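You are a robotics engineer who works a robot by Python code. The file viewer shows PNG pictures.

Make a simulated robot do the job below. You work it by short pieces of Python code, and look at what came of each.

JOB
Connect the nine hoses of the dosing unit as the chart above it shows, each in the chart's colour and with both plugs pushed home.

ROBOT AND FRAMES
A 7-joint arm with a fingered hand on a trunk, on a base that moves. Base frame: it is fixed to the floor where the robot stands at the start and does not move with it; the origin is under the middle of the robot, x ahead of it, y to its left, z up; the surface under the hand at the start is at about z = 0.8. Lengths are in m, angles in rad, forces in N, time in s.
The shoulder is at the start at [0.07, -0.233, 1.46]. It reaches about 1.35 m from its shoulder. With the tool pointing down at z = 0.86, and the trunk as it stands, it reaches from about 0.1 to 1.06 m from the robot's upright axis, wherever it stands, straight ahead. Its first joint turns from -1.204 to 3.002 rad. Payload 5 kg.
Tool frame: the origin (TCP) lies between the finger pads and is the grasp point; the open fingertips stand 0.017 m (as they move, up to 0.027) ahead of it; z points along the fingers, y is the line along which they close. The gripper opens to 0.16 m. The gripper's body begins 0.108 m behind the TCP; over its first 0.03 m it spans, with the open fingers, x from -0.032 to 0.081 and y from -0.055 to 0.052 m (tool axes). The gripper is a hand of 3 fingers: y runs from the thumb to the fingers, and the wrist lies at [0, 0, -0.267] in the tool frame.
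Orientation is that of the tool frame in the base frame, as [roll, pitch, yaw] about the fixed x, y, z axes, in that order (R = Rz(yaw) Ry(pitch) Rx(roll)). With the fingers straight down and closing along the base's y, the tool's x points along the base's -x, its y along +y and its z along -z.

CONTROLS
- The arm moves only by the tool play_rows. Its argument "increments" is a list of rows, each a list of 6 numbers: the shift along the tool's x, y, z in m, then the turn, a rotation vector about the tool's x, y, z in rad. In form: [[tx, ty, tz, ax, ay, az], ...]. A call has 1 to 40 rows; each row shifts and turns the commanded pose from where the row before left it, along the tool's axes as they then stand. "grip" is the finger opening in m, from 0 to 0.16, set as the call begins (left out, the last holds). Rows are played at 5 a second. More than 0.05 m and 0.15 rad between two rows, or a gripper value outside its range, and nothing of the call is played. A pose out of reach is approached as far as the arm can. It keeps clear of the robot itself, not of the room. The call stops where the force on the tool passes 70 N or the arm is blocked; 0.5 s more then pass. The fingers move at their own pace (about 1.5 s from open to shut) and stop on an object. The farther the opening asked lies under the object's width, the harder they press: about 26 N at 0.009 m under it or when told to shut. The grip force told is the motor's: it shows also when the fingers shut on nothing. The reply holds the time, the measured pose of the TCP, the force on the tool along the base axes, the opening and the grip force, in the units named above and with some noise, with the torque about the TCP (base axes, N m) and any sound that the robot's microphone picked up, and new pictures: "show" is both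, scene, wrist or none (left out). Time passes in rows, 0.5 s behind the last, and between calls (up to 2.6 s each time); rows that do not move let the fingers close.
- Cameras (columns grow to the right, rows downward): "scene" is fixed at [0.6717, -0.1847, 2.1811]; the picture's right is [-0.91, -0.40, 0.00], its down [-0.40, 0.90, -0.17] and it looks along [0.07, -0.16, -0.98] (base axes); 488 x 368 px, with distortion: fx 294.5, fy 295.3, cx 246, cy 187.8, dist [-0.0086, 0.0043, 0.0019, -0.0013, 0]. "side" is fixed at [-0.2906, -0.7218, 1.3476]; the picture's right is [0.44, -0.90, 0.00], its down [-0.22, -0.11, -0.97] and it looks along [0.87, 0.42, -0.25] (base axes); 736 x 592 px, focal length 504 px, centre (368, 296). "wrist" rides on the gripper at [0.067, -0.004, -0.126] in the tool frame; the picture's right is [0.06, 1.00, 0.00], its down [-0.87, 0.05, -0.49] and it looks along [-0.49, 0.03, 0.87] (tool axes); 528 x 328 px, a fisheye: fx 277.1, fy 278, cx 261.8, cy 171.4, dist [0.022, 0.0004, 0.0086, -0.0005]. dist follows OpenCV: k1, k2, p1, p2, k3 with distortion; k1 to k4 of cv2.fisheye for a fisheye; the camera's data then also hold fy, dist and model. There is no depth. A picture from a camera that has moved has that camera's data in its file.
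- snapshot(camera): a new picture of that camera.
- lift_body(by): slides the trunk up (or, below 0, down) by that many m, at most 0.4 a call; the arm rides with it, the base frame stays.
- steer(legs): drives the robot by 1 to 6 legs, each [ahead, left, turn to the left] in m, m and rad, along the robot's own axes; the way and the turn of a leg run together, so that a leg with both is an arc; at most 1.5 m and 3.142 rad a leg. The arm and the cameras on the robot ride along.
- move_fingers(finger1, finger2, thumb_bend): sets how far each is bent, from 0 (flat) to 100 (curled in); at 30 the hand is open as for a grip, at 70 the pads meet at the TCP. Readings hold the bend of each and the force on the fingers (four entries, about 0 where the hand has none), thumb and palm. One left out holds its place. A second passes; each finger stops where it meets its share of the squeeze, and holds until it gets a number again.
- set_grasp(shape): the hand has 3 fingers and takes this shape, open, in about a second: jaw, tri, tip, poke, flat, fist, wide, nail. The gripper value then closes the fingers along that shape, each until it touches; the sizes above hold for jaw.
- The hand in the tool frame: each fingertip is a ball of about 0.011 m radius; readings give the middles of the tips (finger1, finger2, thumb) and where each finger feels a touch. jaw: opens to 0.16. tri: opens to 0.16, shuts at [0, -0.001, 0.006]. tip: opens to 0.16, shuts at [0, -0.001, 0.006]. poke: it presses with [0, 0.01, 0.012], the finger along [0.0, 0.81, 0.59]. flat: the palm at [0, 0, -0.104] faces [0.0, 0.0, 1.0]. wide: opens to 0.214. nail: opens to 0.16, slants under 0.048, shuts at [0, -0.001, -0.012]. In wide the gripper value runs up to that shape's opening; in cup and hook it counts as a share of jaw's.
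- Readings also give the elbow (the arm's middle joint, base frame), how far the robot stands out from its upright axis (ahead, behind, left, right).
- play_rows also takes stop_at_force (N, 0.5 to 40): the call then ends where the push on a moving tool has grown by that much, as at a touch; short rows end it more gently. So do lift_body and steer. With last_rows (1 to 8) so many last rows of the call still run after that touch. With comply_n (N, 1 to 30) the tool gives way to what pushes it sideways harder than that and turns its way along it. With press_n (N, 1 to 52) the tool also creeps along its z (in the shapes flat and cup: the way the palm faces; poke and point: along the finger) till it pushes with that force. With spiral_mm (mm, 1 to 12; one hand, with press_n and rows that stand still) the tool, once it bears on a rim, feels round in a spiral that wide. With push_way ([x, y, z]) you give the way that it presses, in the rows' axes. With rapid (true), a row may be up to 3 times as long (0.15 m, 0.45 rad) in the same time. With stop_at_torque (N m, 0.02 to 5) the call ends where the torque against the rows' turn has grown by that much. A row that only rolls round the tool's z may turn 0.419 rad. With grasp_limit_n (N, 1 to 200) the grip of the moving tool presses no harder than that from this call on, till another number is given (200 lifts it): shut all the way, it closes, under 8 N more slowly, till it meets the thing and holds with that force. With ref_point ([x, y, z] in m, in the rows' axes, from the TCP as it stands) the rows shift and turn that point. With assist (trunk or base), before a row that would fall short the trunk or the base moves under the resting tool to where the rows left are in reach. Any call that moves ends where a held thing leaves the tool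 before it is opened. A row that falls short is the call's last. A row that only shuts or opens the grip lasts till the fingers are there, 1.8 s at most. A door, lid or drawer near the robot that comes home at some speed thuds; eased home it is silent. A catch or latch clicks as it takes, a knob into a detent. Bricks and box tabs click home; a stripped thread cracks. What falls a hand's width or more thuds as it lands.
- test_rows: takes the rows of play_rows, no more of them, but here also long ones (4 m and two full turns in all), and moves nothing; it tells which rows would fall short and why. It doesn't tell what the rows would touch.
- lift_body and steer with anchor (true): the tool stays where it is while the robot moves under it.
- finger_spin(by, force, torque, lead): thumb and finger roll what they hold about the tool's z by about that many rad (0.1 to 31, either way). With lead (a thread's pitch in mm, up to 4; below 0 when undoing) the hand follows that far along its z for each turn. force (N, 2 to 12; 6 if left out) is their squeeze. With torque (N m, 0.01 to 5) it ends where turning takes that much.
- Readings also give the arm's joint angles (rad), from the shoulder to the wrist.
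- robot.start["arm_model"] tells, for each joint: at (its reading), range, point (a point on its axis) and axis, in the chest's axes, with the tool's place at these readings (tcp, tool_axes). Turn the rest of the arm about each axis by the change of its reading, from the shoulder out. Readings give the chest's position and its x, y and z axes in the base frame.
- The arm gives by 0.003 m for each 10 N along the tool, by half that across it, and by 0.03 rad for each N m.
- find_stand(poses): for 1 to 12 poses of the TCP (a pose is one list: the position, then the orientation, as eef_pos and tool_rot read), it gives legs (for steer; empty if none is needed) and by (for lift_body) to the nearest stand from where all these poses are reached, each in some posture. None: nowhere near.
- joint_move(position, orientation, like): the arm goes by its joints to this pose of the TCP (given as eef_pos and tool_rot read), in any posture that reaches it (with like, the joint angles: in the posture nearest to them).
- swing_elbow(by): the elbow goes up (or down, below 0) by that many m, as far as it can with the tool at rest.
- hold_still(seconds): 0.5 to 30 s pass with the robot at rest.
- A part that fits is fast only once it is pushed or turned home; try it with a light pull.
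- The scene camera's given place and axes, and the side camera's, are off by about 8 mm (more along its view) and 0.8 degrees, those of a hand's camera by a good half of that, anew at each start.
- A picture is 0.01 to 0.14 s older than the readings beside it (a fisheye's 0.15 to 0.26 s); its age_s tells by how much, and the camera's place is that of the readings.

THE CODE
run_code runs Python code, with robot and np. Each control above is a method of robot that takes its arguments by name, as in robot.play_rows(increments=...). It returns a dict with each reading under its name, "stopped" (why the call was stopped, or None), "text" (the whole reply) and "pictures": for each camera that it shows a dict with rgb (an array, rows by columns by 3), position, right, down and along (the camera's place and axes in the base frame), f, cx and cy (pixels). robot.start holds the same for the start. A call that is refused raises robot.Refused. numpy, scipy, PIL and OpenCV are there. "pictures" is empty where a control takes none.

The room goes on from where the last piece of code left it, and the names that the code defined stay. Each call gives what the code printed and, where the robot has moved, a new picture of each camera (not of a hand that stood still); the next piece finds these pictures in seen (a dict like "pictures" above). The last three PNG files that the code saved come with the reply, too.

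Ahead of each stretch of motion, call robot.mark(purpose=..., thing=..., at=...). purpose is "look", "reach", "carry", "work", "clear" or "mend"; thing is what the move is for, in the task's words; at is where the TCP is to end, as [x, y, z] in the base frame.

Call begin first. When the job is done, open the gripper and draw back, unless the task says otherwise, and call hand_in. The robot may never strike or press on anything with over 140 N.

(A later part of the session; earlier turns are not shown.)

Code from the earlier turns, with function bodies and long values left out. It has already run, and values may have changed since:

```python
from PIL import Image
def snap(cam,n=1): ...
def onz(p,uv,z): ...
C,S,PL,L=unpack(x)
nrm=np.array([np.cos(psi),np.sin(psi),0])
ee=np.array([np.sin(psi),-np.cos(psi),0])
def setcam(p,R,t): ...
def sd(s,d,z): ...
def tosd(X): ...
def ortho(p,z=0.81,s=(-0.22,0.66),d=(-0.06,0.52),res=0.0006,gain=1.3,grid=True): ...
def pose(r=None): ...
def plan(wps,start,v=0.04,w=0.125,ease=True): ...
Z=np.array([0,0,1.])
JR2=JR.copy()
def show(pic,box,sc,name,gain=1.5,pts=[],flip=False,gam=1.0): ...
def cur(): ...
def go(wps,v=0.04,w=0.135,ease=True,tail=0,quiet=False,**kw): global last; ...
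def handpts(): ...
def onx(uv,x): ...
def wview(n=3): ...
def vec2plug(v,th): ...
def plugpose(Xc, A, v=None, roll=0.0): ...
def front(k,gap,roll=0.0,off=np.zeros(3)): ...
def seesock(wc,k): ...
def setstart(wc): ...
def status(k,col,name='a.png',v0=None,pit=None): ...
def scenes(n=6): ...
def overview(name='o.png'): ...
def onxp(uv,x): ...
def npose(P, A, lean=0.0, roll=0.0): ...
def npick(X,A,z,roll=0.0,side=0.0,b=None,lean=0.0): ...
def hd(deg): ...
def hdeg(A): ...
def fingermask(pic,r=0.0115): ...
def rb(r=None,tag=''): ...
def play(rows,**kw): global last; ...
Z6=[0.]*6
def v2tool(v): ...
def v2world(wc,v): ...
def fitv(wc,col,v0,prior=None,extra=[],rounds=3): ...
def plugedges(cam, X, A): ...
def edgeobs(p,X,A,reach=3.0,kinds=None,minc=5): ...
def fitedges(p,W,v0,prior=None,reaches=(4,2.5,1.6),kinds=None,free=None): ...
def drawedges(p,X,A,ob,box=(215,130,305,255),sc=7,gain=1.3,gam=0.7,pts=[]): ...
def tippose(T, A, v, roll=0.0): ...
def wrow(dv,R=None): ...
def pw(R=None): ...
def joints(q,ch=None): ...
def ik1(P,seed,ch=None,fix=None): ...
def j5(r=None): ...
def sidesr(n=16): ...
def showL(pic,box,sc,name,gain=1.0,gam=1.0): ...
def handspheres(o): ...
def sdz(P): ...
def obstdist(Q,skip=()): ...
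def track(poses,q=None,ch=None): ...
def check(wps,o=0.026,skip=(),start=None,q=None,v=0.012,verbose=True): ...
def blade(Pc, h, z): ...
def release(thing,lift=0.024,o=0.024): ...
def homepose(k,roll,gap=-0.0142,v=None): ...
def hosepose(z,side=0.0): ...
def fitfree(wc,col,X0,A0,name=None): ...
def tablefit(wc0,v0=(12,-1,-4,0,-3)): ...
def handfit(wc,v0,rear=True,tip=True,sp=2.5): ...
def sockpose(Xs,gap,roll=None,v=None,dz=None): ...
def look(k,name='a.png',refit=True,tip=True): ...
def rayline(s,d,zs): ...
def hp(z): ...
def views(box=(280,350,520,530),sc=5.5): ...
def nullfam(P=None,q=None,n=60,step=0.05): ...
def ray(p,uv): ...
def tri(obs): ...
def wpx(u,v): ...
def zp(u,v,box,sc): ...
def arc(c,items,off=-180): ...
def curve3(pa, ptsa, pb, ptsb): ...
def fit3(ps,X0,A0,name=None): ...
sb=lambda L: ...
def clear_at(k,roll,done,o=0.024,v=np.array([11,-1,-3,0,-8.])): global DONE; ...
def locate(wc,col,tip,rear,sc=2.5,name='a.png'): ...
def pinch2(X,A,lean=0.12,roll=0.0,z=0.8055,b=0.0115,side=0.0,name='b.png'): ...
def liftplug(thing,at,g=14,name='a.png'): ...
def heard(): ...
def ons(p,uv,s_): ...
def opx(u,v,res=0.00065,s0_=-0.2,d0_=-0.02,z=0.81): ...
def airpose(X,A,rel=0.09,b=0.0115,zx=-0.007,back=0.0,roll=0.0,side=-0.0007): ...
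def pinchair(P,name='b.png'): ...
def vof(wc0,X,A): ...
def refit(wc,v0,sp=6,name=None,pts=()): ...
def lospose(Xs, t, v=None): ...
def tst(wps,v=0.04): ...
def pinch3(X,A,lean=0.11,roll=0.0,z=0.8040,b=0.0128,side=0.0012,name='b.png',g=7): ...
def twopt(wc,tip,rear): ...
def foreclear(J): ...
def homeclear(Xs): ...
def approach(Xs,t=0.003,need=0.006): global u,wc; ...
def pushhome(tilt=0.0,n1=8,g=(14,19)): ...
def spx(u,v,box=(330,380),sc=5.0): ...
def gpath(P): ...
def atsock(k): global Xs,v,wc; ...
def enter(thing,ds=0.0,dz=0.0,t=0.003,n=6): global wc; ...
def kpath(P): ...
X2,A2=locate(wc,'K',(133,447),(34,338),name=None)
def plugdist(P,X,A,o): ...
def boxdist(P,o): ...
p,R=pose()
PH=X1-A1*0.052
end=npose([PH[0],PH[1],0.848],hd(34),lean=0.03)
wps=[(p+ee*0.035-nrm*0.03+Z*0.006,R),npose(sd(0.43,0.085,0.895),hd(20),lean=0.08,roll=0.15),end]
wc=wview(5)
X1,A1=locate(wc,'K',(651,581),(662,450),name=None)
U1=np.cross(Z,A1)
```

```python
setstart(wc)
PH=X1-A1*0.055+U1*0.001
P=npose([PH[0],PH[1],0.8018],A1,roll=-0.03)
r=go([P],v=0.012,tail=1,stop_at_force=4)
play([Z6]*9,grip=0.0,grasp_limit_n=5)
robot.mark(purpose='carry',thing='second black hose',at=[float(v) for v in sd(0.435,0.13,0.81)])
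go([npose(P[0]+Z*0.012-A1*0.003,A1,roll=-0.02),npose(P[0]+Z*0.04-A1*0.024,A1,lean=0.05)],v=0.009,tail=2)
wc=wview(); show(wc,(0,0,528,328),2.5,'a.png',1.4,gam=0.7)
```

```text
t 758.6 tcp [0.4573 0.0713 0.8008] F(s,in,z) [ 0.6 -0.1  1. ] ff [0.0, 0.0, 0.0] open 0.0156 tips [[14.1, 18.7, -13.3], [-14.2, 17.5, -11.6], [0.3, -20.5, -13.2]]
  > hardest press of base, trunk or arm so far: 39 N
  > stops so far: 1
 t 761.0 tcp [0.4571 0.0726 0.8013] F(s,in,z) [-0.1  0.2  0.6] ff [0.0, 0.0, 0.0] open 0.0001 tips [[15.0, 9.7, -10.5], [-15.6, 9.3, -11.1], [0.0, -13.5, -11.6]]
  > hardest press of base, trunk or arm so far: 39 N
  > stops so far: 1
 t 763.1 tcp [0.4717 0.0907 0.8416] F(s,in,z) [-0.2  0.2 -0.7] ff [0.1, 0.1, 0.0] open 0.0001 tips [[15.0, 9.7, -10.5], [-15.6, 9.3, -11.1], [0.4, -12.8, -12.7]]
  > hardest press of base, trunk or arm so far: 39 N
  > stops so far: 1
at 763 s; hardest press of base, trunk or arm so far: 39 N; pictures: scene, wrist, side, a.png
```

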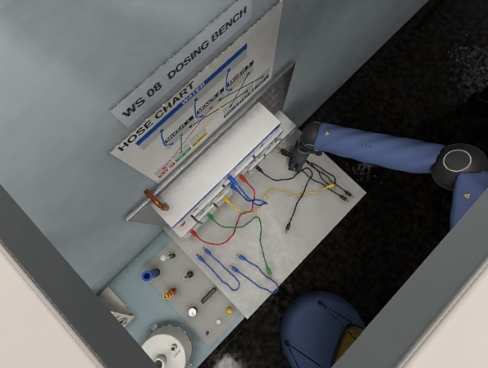

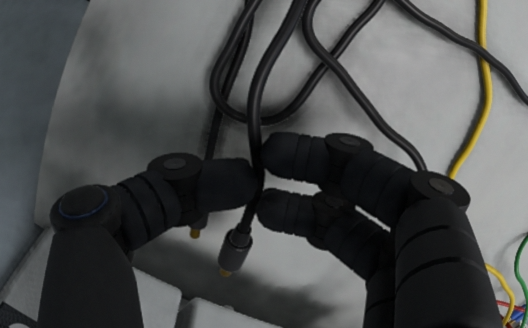

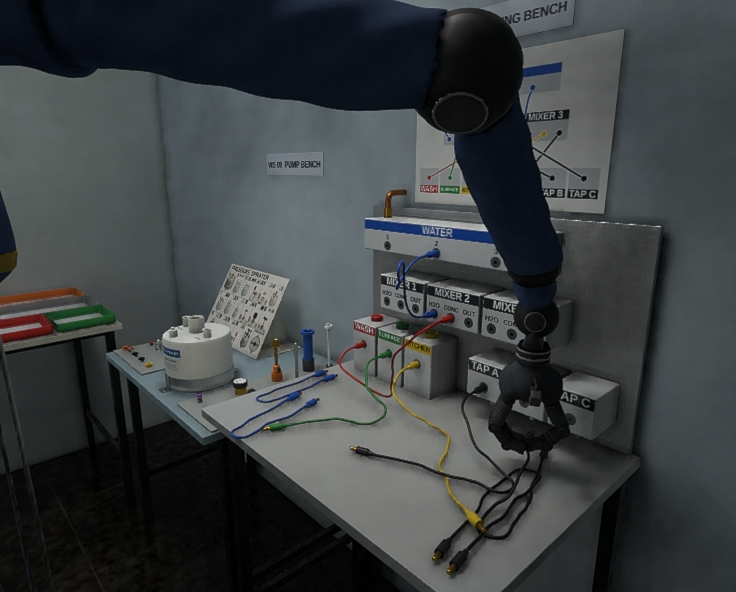

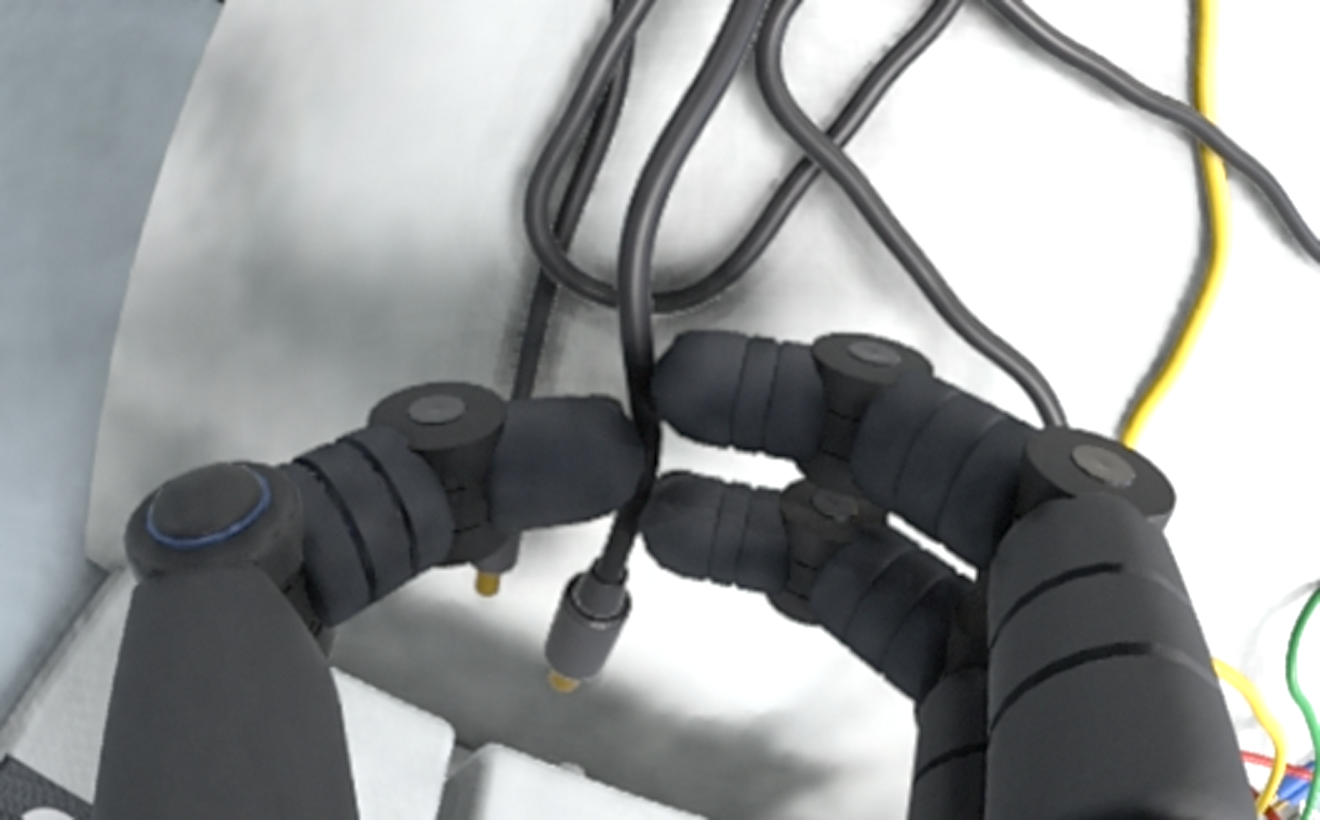

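```python
wps=[npose(sd(0.482,0.14,0.92),hd(26),lean=0.15),npose(sd(0.49,0.20,1.03),hd(18),lean=0.3,roll=0.05),npose(sd(0.485,0.225,1.14),hd(14),lean=0.42,roll=0.1)]
print(tst(wps)); check(wps)
go(wps,v=0.022,w=0.1,tail=2)
sv=sidesr(1); showL(sv,(340,270,640,590),3.6,'b.png',1.5,0.85)
```

```text
every row is in reach
28 steps; {} q end [ 1.56  1.84 -1.7   1.95 -1.01 -0.05  0.23] min margin j5 0.46 j5 [0.557 0.358 1.468]
 t 768.1 tcp [0.4856 0.2269 1.14  ] F(s,in,z) [ 0.5 -0.1 -0.3] ff [0.0, 0.1, 0.0] open 0.0001 tips [[14.6, 10.0, -10.4], [-15.6, 9.3, -11.1], [-0.2, -13.2, -13.6]]
  > hardest press of base, trunk or arm so far: 39 N
  > stops so far: 1
at 768 s; hardest press of base, trunk or arm so far: 39 N; pictures: scene, wrist, side, b.png
```

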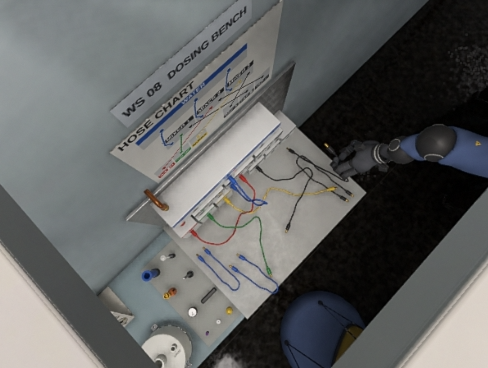

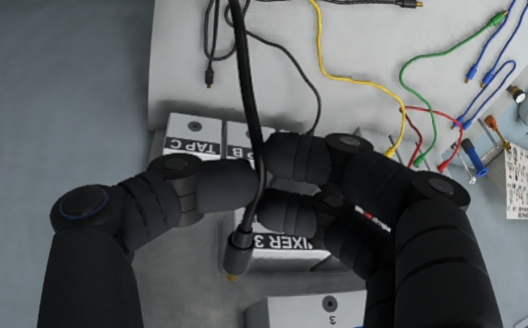

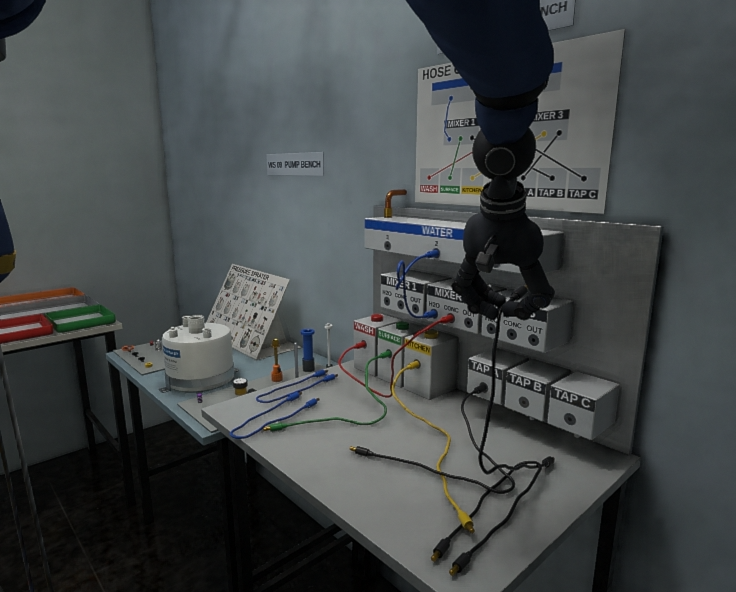

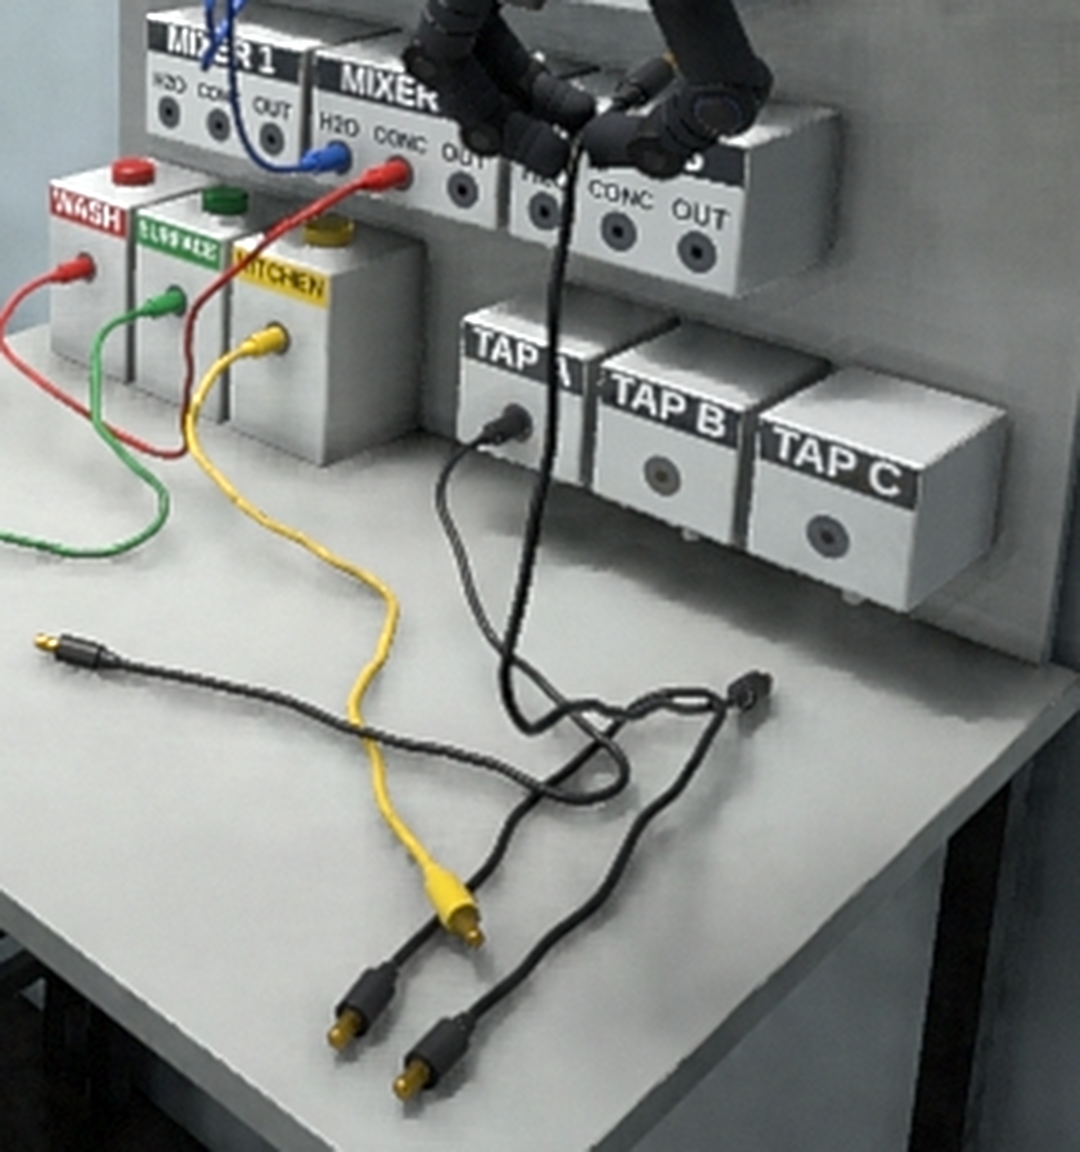

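```python
wps=[npose(sd(0.492,0.17,1.25),hd(12),lean=0.5,roll=0.15),npose(sd(0.495,0.135,1.365),hd(10),lean=0.55,roll=0.18)]
print(tst(wps)); check(wps)
r_=tst(wps)
if r_.startswith('every'):
    go(wps,v=0.022,w=0.1,tail=2)
    sv=sidesr(1); showL(sv,(340,230,640,590),3.2,'b.png',1.5,0.85)
```

```text
every row is in reach
21 steps; {} q end [ 1.63  1.74 -1.31  1.79 -1.31  0.07  0.33] min margin j5 0.16 j5 [0.576 0.314 1.668]
 t 771.5 tcp [0.4953 0.1337 1.3646] F(s,in,z) [ 0.3 -0.1 -0.2] ff [0.0, 0.1, 0.0] open 0.0001 tips [[14.6, 10.0, -10.4], [-14.9, 8.5, -11.1], [-0.2, -13.2, -13.6]]
  > hardest press of base, trunk or arm so far: 39 N
  > stops so far: 1
at 772 s; hardest press of base, trunk or arm so far: 39 N; pictures: scene, wrist, side, b.png
```

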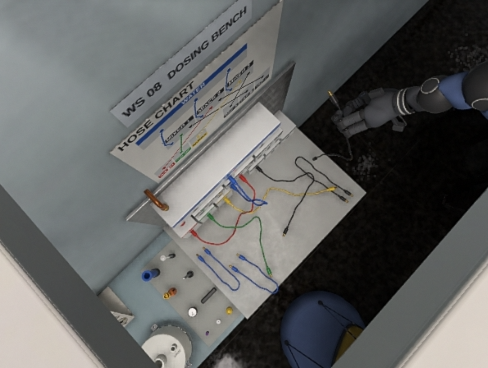

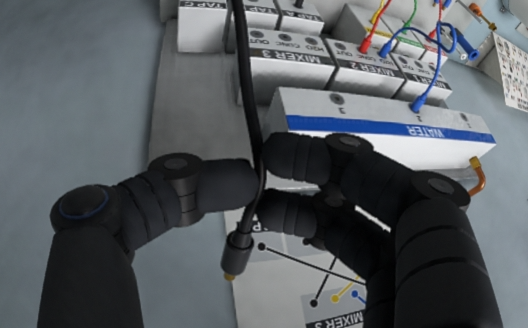

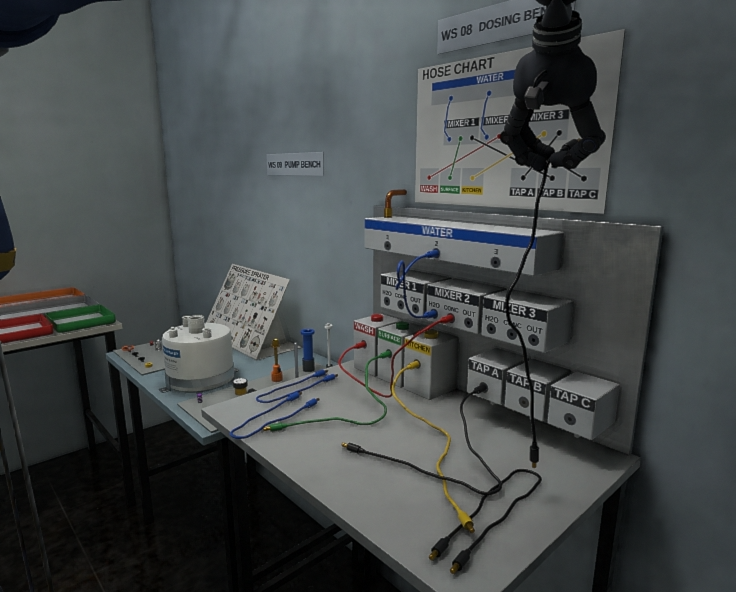

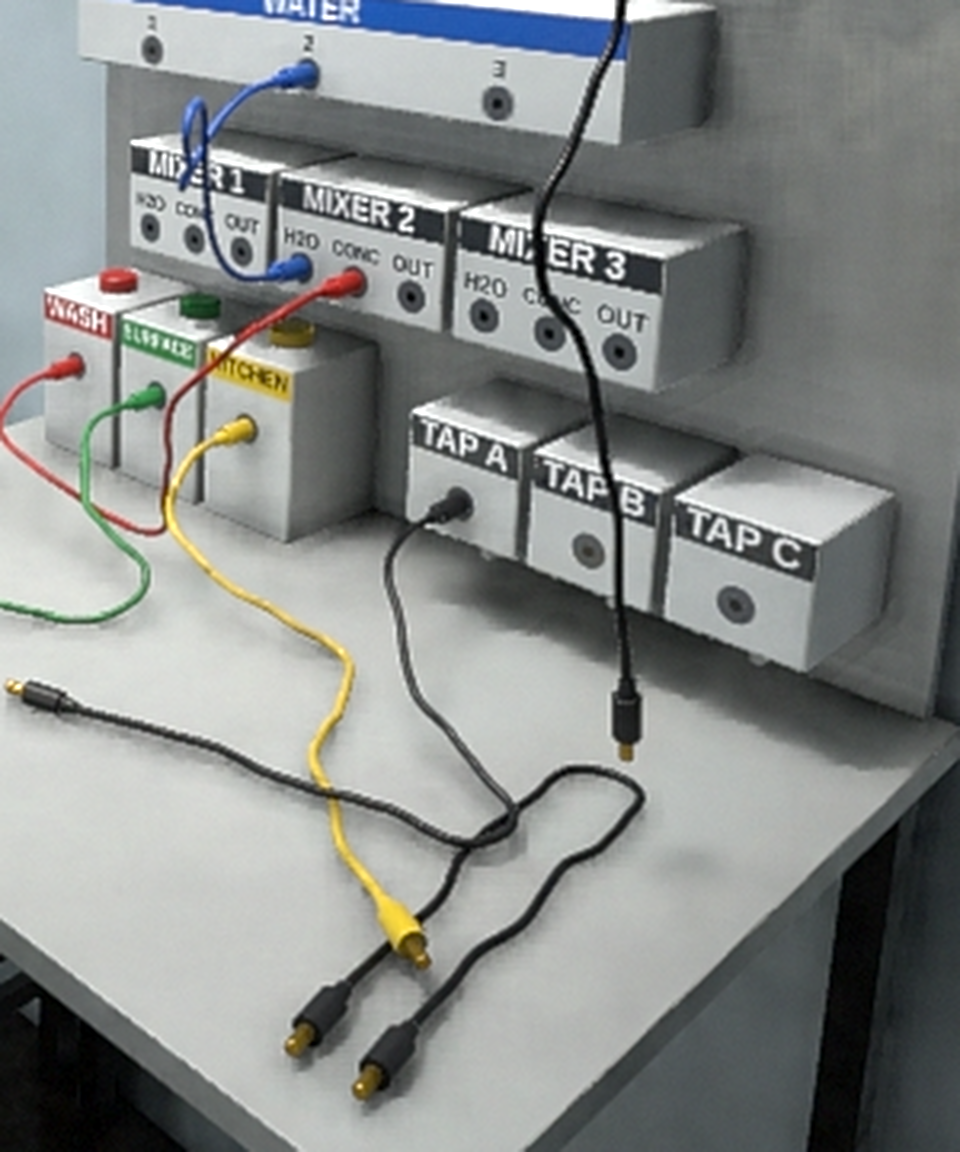

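```python
for s_,d_,h_,ln,ro in [(0.235,0.35,10,0.4,0.2),(0.235,0.35,10,0.2,0.4),(0.235,0.35,30,0.3,0.4),(0.28,0.35,15,0.3,0.4),(0.3,0.33,15,0.4,0.3),(0.33,0.35,20,0.4,0.3),(0.25,0.33,45,0.45,0.2),(0.25,0.33,70,0.55,0.1)]:
    wps=[npose(sd(s_,d_,1.32),hd(h_),lean=ln,roll=ro)]
    Q=np.array([t[0] for t in track(plan(wps,cur(),0.02,0.1,False))]); mg=np.minimum(Q-JR2[:,0],JR2[:,1]-Q).min(0)
    print((s_,d_,h_,ln,ro),tst(wps),Q[-1].round(2),'j%d %.2f'%(mg.argmin()+1,mg.min()))
```

```text
(0.235, 0.35, 10, 0.4, 0.2) every row is in reach [ 1.71  1.66 -1.34  2.49 -1.44  0.03  1.09] j4 0.03
(0.235, 0.35, 10, 0.2, 0.4) every row is in reach [ 1.7   1.68 -1.39  2.32 -1.37  0.3   0.96] j5 0.06
(0.235, 0.35, 30, 0.3, 0.4) every row is in reach [ 1.7   1.69 -1.4   2.27 -1.34  0.38  0.6 ] j5 0.09
(0.28, 0.35, 15, 0.3, 0.4) every row is in reach [ 1.71  1.79 -1.4   2.31 -1.33  0.3   0.78] j5 0.10
(0.3, 0.33, 15, 0.4, 0.3) every row is in reach [ 1.71  1.81 -1.39  2.33 -1.33  0.17  0.75] j5 0.13
(0.33, 0.35, 20, 0.4, 0.3) every row is in reach [ 1.72  1.88 -1.39  2.31 -1.34  0.25  0.59] j5 0.12
(0.25, 0.33, 45, 0.45, 0.2) every row is in reach [ 1.69  1.72 -1.4   2.29 -1.32  0.28  0.3 ] j5 0.14
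(0.25, 0.33, 70, 0.55, 0.1) every row is in reach [ 1.68  1.73 -1.42  2.22 -1.27  0.4  -0.2 ] j5 0.16
at 773 s; hardest press of base, trunk or arm so far: 39 N; pictures: scene, wrist, side
```

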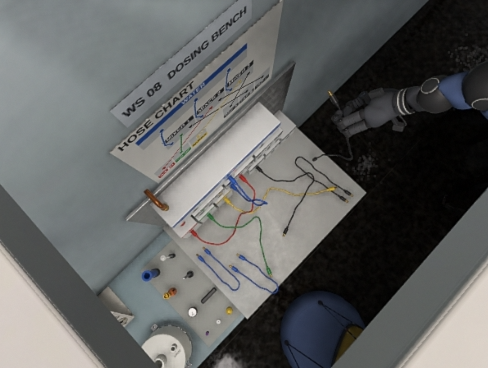

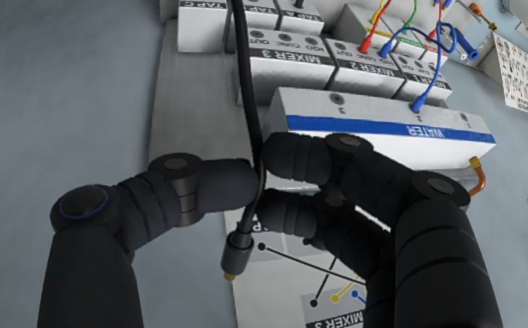

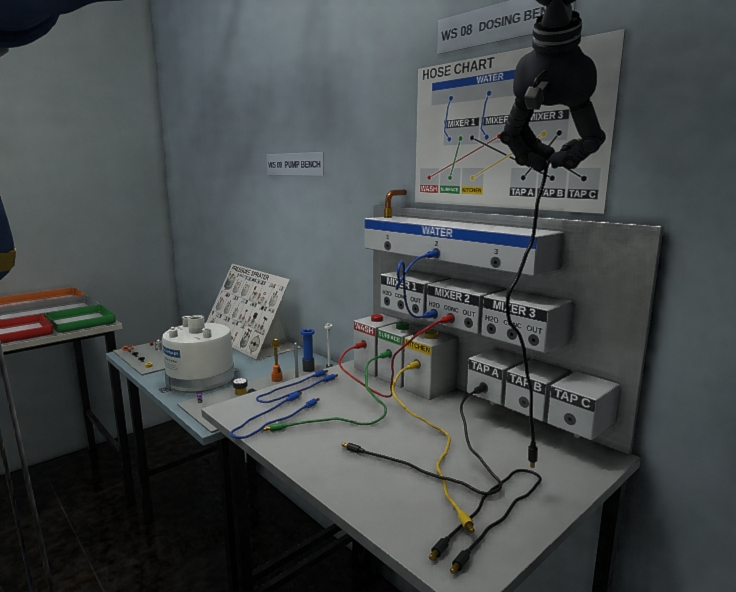

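```python
sv=setcam(seen['side'],*C['side']); scv=setcam(seen['scene'],*C['scene'])
T=tri([(sv,(532.5,468)),(scv,(313,160.5))]); print(T)
```

```text
(array([ 0.5291, -0.6326,  0.8545]), [array([-0.8,  0.1]), array([ 0. , -0.3])])
at 773 s; hardest press of base, trunk or arm so far: 39 N; pictures: none, as the robot has not moved
```

```python
print(tosd(T[0]),tosd(pose()[0]))
off=tosd(T[0])-tosd(pose()[0])
a=np.array([0.235-0.015,0.385-0.035,0])
wps=[npose(sd(0.36,0.25,1.355),hd(20),lean=0.45,roll=0.25),npose(sd(a[0]+0.01,a[1],1.325),hd(30),lean=0.35,roll=0.3),npose(sd(a[0]+0.035,a[1]-0.018,1.285),hd(30),lean=0.35,roll=0.3)]
print(tst(wps)); check(wps)
go(wps,v=0.018,w=0.1,tail=3)
sv=sidesr(1); showL(sv,(240,150,600,590),2.7,'b.png',1.5,0.85)
scv=setcam(snap('scene',1),*C['scene']); Image.fromarray(ortho(scv,z=0.81,s=(-0.2,0.62),d=(-0.02,0.48),res=0.00065)).save('c.png')
```

```text
[0.5239 0.1578 0.8545] [0.4953 0.1337 1.3646]
every row is in reach
34 steps; {} q end [ 1.66  1.72 -1.44  2.28 -1.29  0.24  0.54] min margin j5 0.07 j5 [0.391 0.408 1.608]
 t 778.3 tcp [0.2548 0.3327 1.2853] F(s,in,z) [ 0.1  0.1 -0.8] ff [0.0, 0.0, 0.0] open 0.0001 tips [[15.1, 9.1, -11.1], [-14.9, 8.5, -11.1], [-0.2, -13.2, -13.6]]
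  > hardest press of base, trunk or arm so far: 39 N
  > stops so far: 1
at 779 s; hardest press of base, trunk or arm so far: 39 N; pictures: scene, wrist, side, b.png, c.png
```

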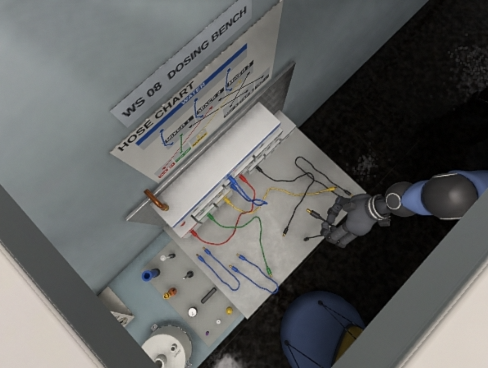

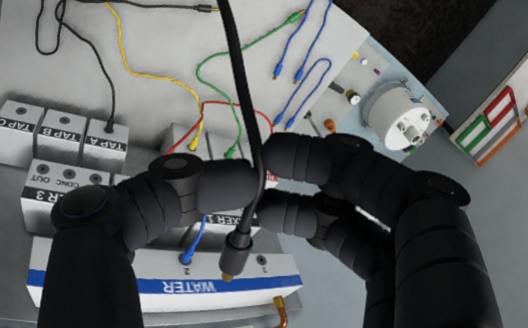

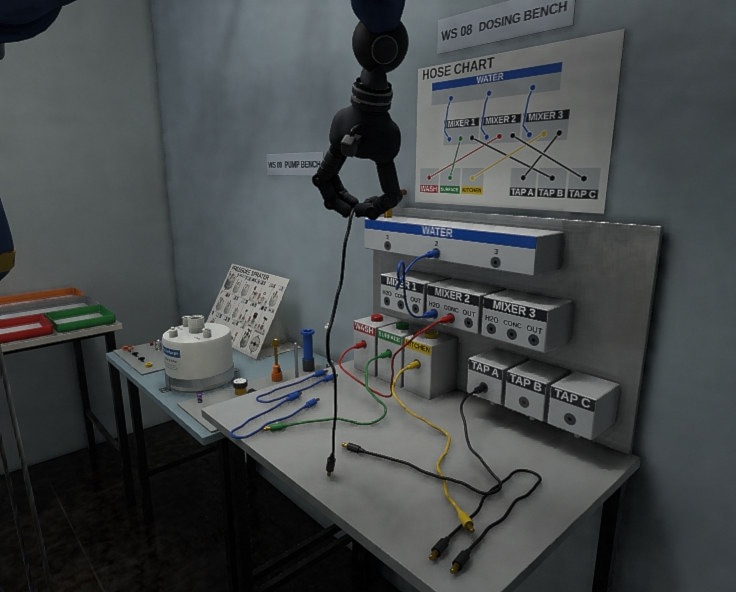

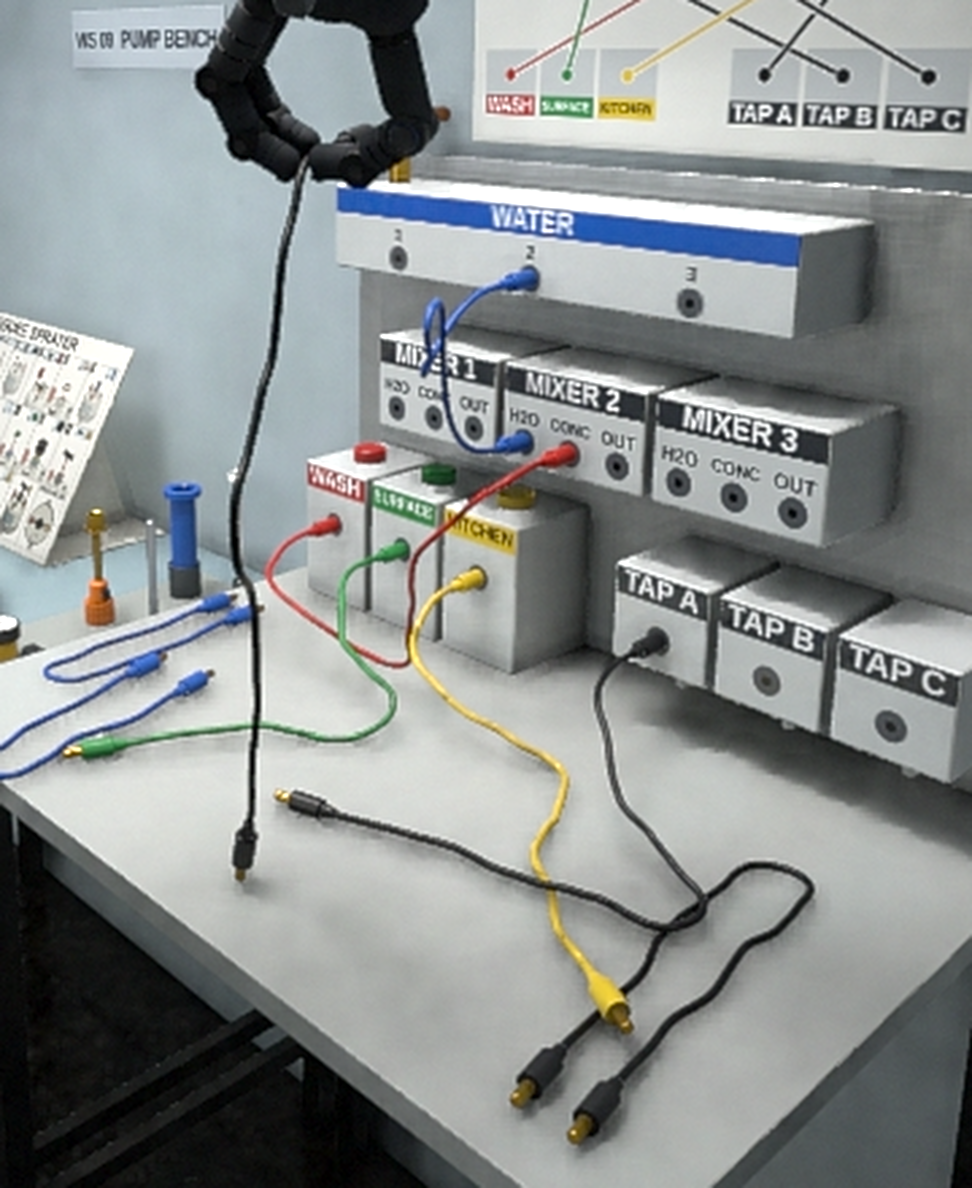

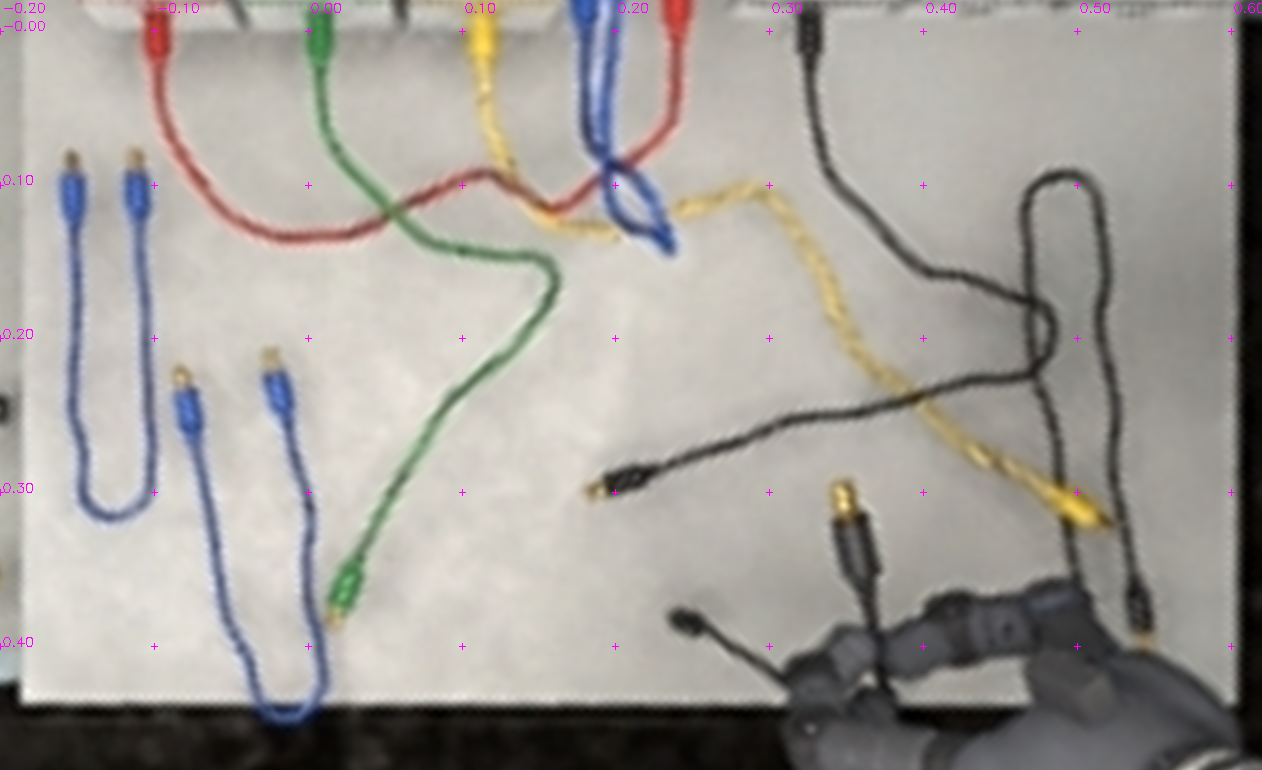

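```python
T2=np.array([0.237,0.38]); dr=np.array([0.79,-0.612])
def ap(x,h,hh,ln,ro): q_=T2+dr*x; return npose(sd(q_[0],q_[1],0.8+h),hd(hh),lean=ln,roll=ro)
wps=[ap(0.14,0.462,28,0.35,0.25),ap(0.255,0.385,24,0.33,0.17),ap(0.35,0.255,20,0.28,0.1),ap(0.398,0.115,17,0.18,0.03),ap(0.408,0.009,15,0.03,0)]
print(tst(wps)); check(wps)
robot.mark(purpose='carry',thing='second black hose',at=[float(v) for v in wps[-1][0]])
go(wps,v=0.025,w=0.1,tail=2)
wc=views((300,400,620,590),4)
```

```text
every row is in reach
55 steps; {'table': (9, 'thumb', 54)} q end [ 1.05  1.25 -1.72  1.13 -0.89  0.11  0.04] min margin j5 0.21 j5 [0.552 0.144 1.169]
 t 784.9 tcp [0.5559 0.1279 0.8057] F(s,in,z) [-0.   0.1 -0. ] ff [0.0, 0.1, 0.1] open 0.0001 tips [[15.1, 9.1, -11.1], [-15.3, 9.2, -10.4], [-0.2, -13.2, -13.6]]
  > hardest press of base, trunk or arm so far: 39 N
  > stops so far: 1
at 785 s; hardest press of base, trunk or arm so far: 39 N; pictures: scene, wrist, side, a.png, b.png, c.png
```

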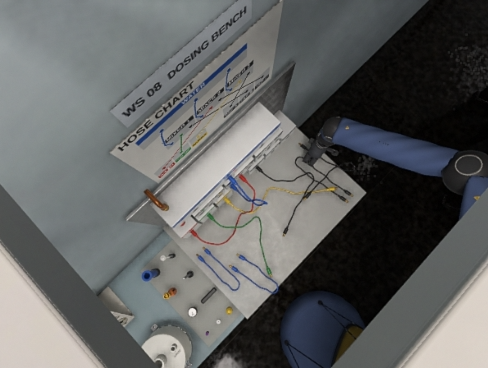

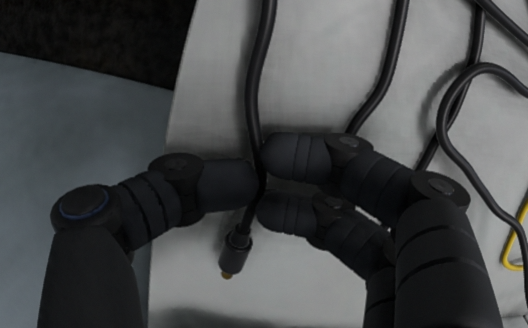

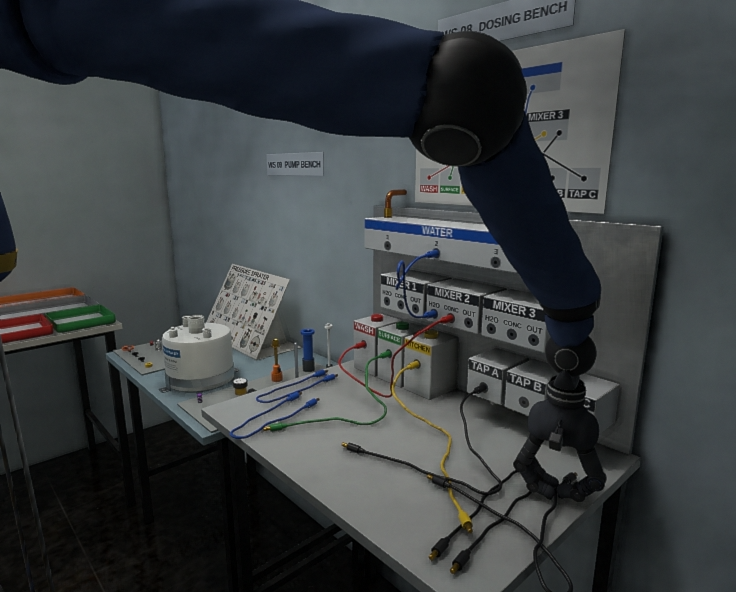

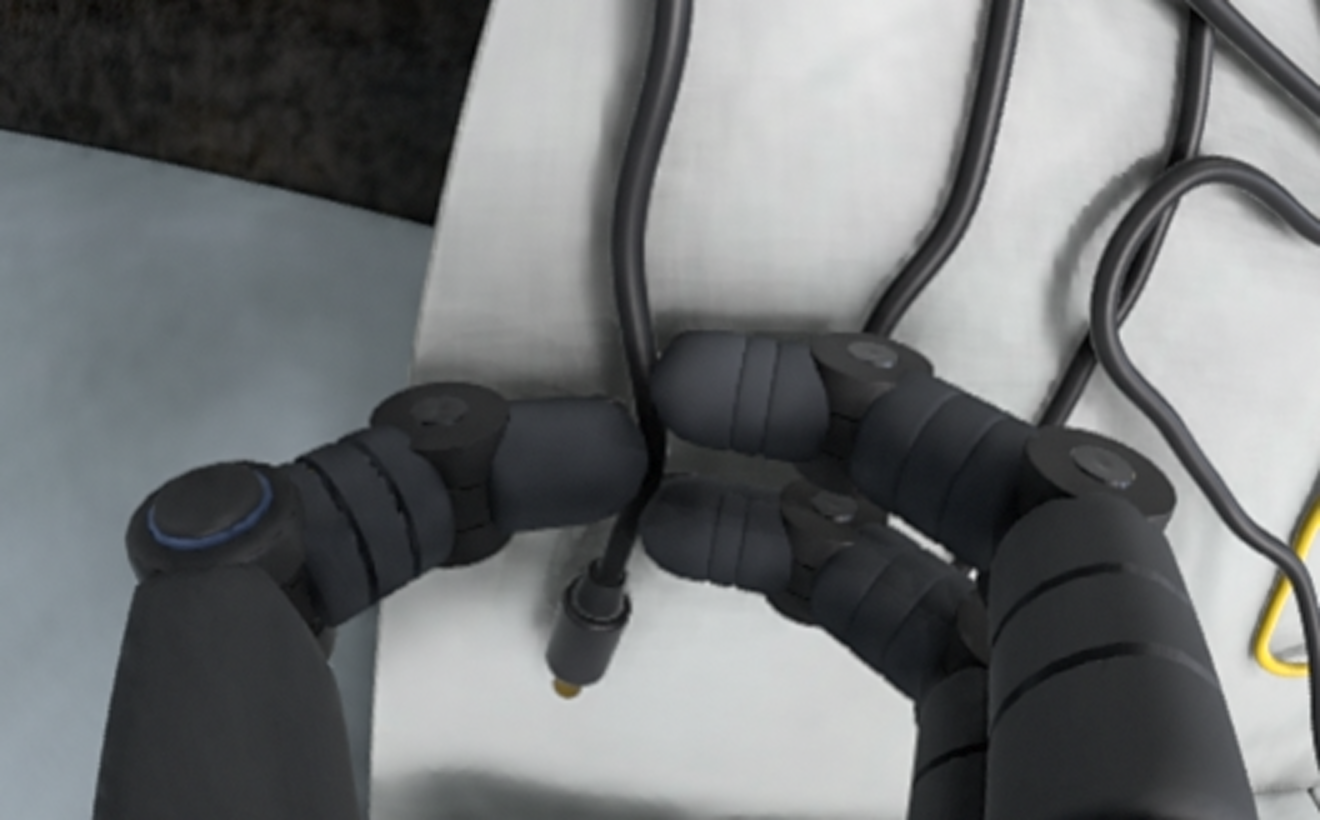

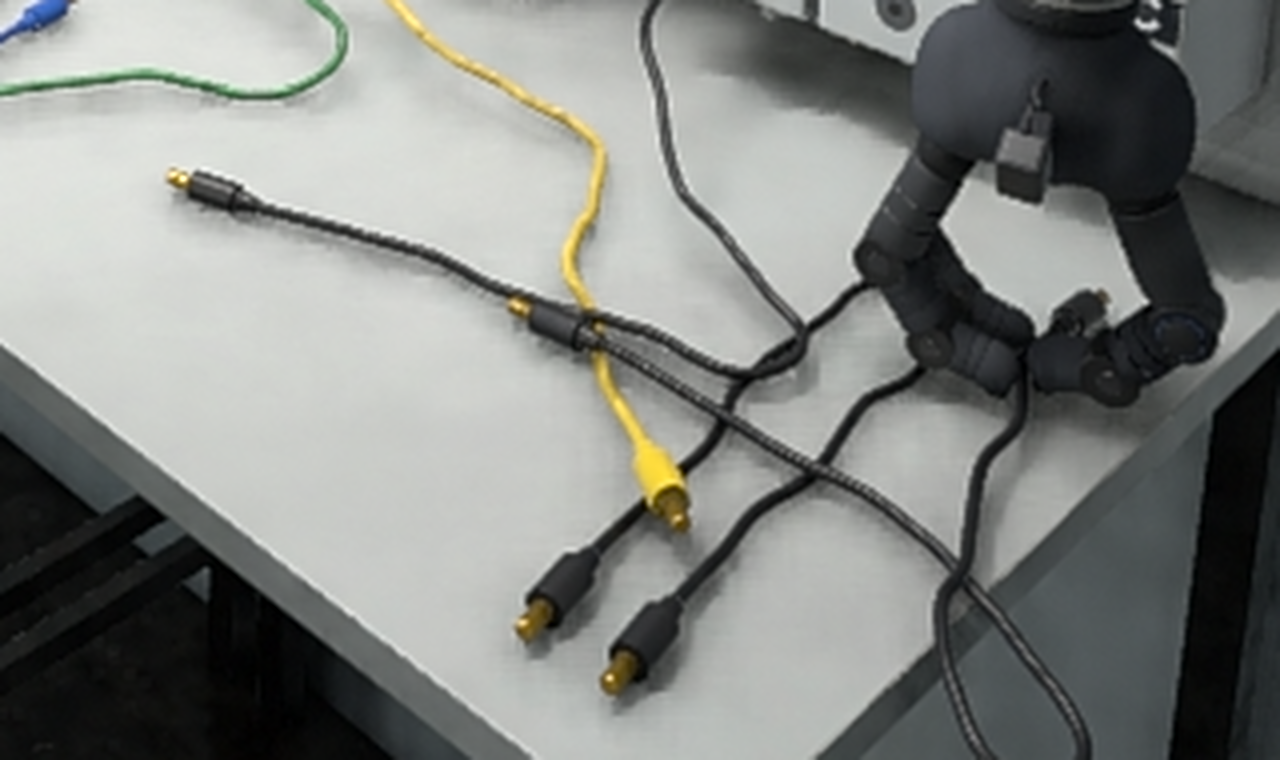

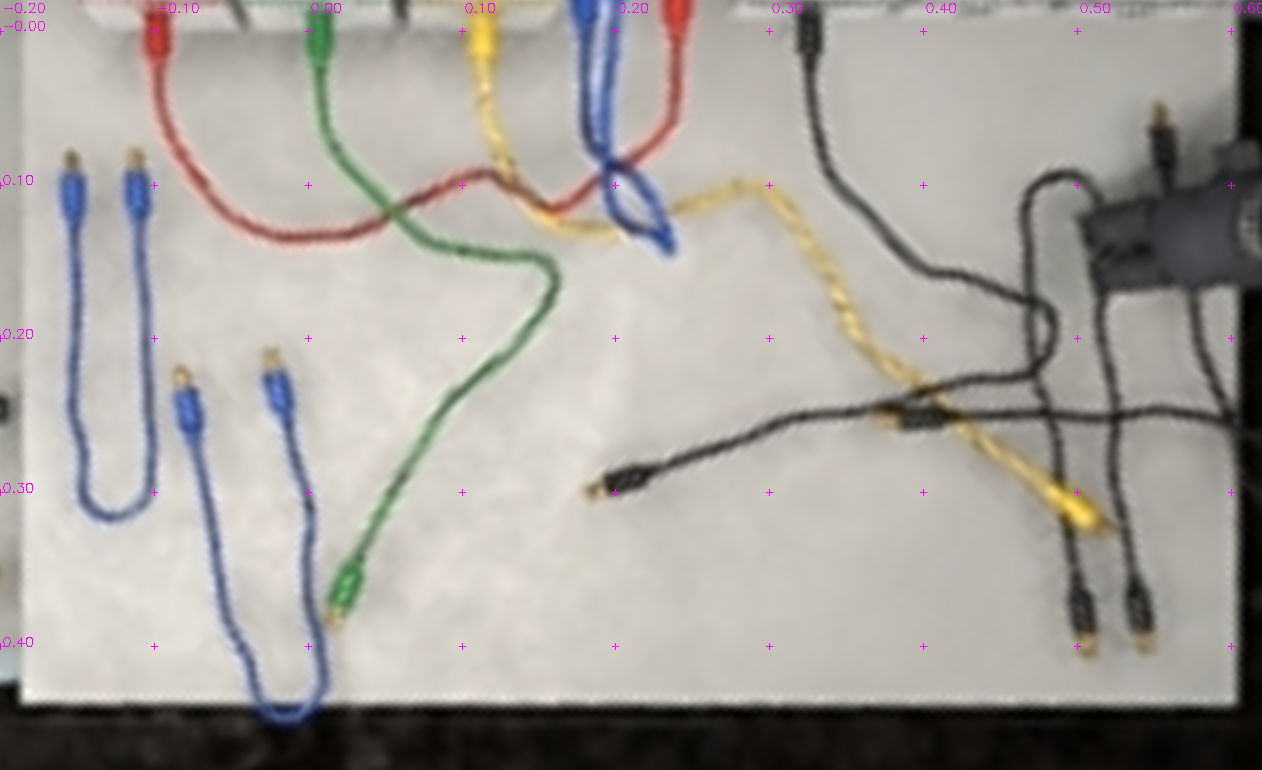

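```python
p,R=pose()
robot.mark(purpose='clear',thing='second black hose',at=[float(v) for v in p+Z*0.02])
play([Z6,Z6,wrow(Z*0.006),wrow(Z*0.012)],grip=0.024)
scv=setcam(snap('scene',4),*C['scene']); Image.fromarray(ortho(scv,z=0.81,s=(0.15,0.72),d=(0.0,0.46),res=0.0005)).save('c.png')
wc=wview(); show(wc,(0,0,528,328),2.5,'a.png',1.4,gam=0.7)
```

```text
t 786.7 tcp [0.5551 0.1285 0.8252] F(s,in,z) [ 1.3 -0.3 -0.4] ff [0.0, 0.0, 0.0] open 0.0236 tips [[14.4, 22.7, -12.6], [-15.8, 23.4, -11.5], [-0.5, -23.7, -13.4]]
  > hardest press of base, trunk or arm so far: 39 N
  > stops so far: 1
at 787 s; hardest press of base, trunk or arm so far: 39 N; pictures: scene, wrist, side, c.png, a.png
```

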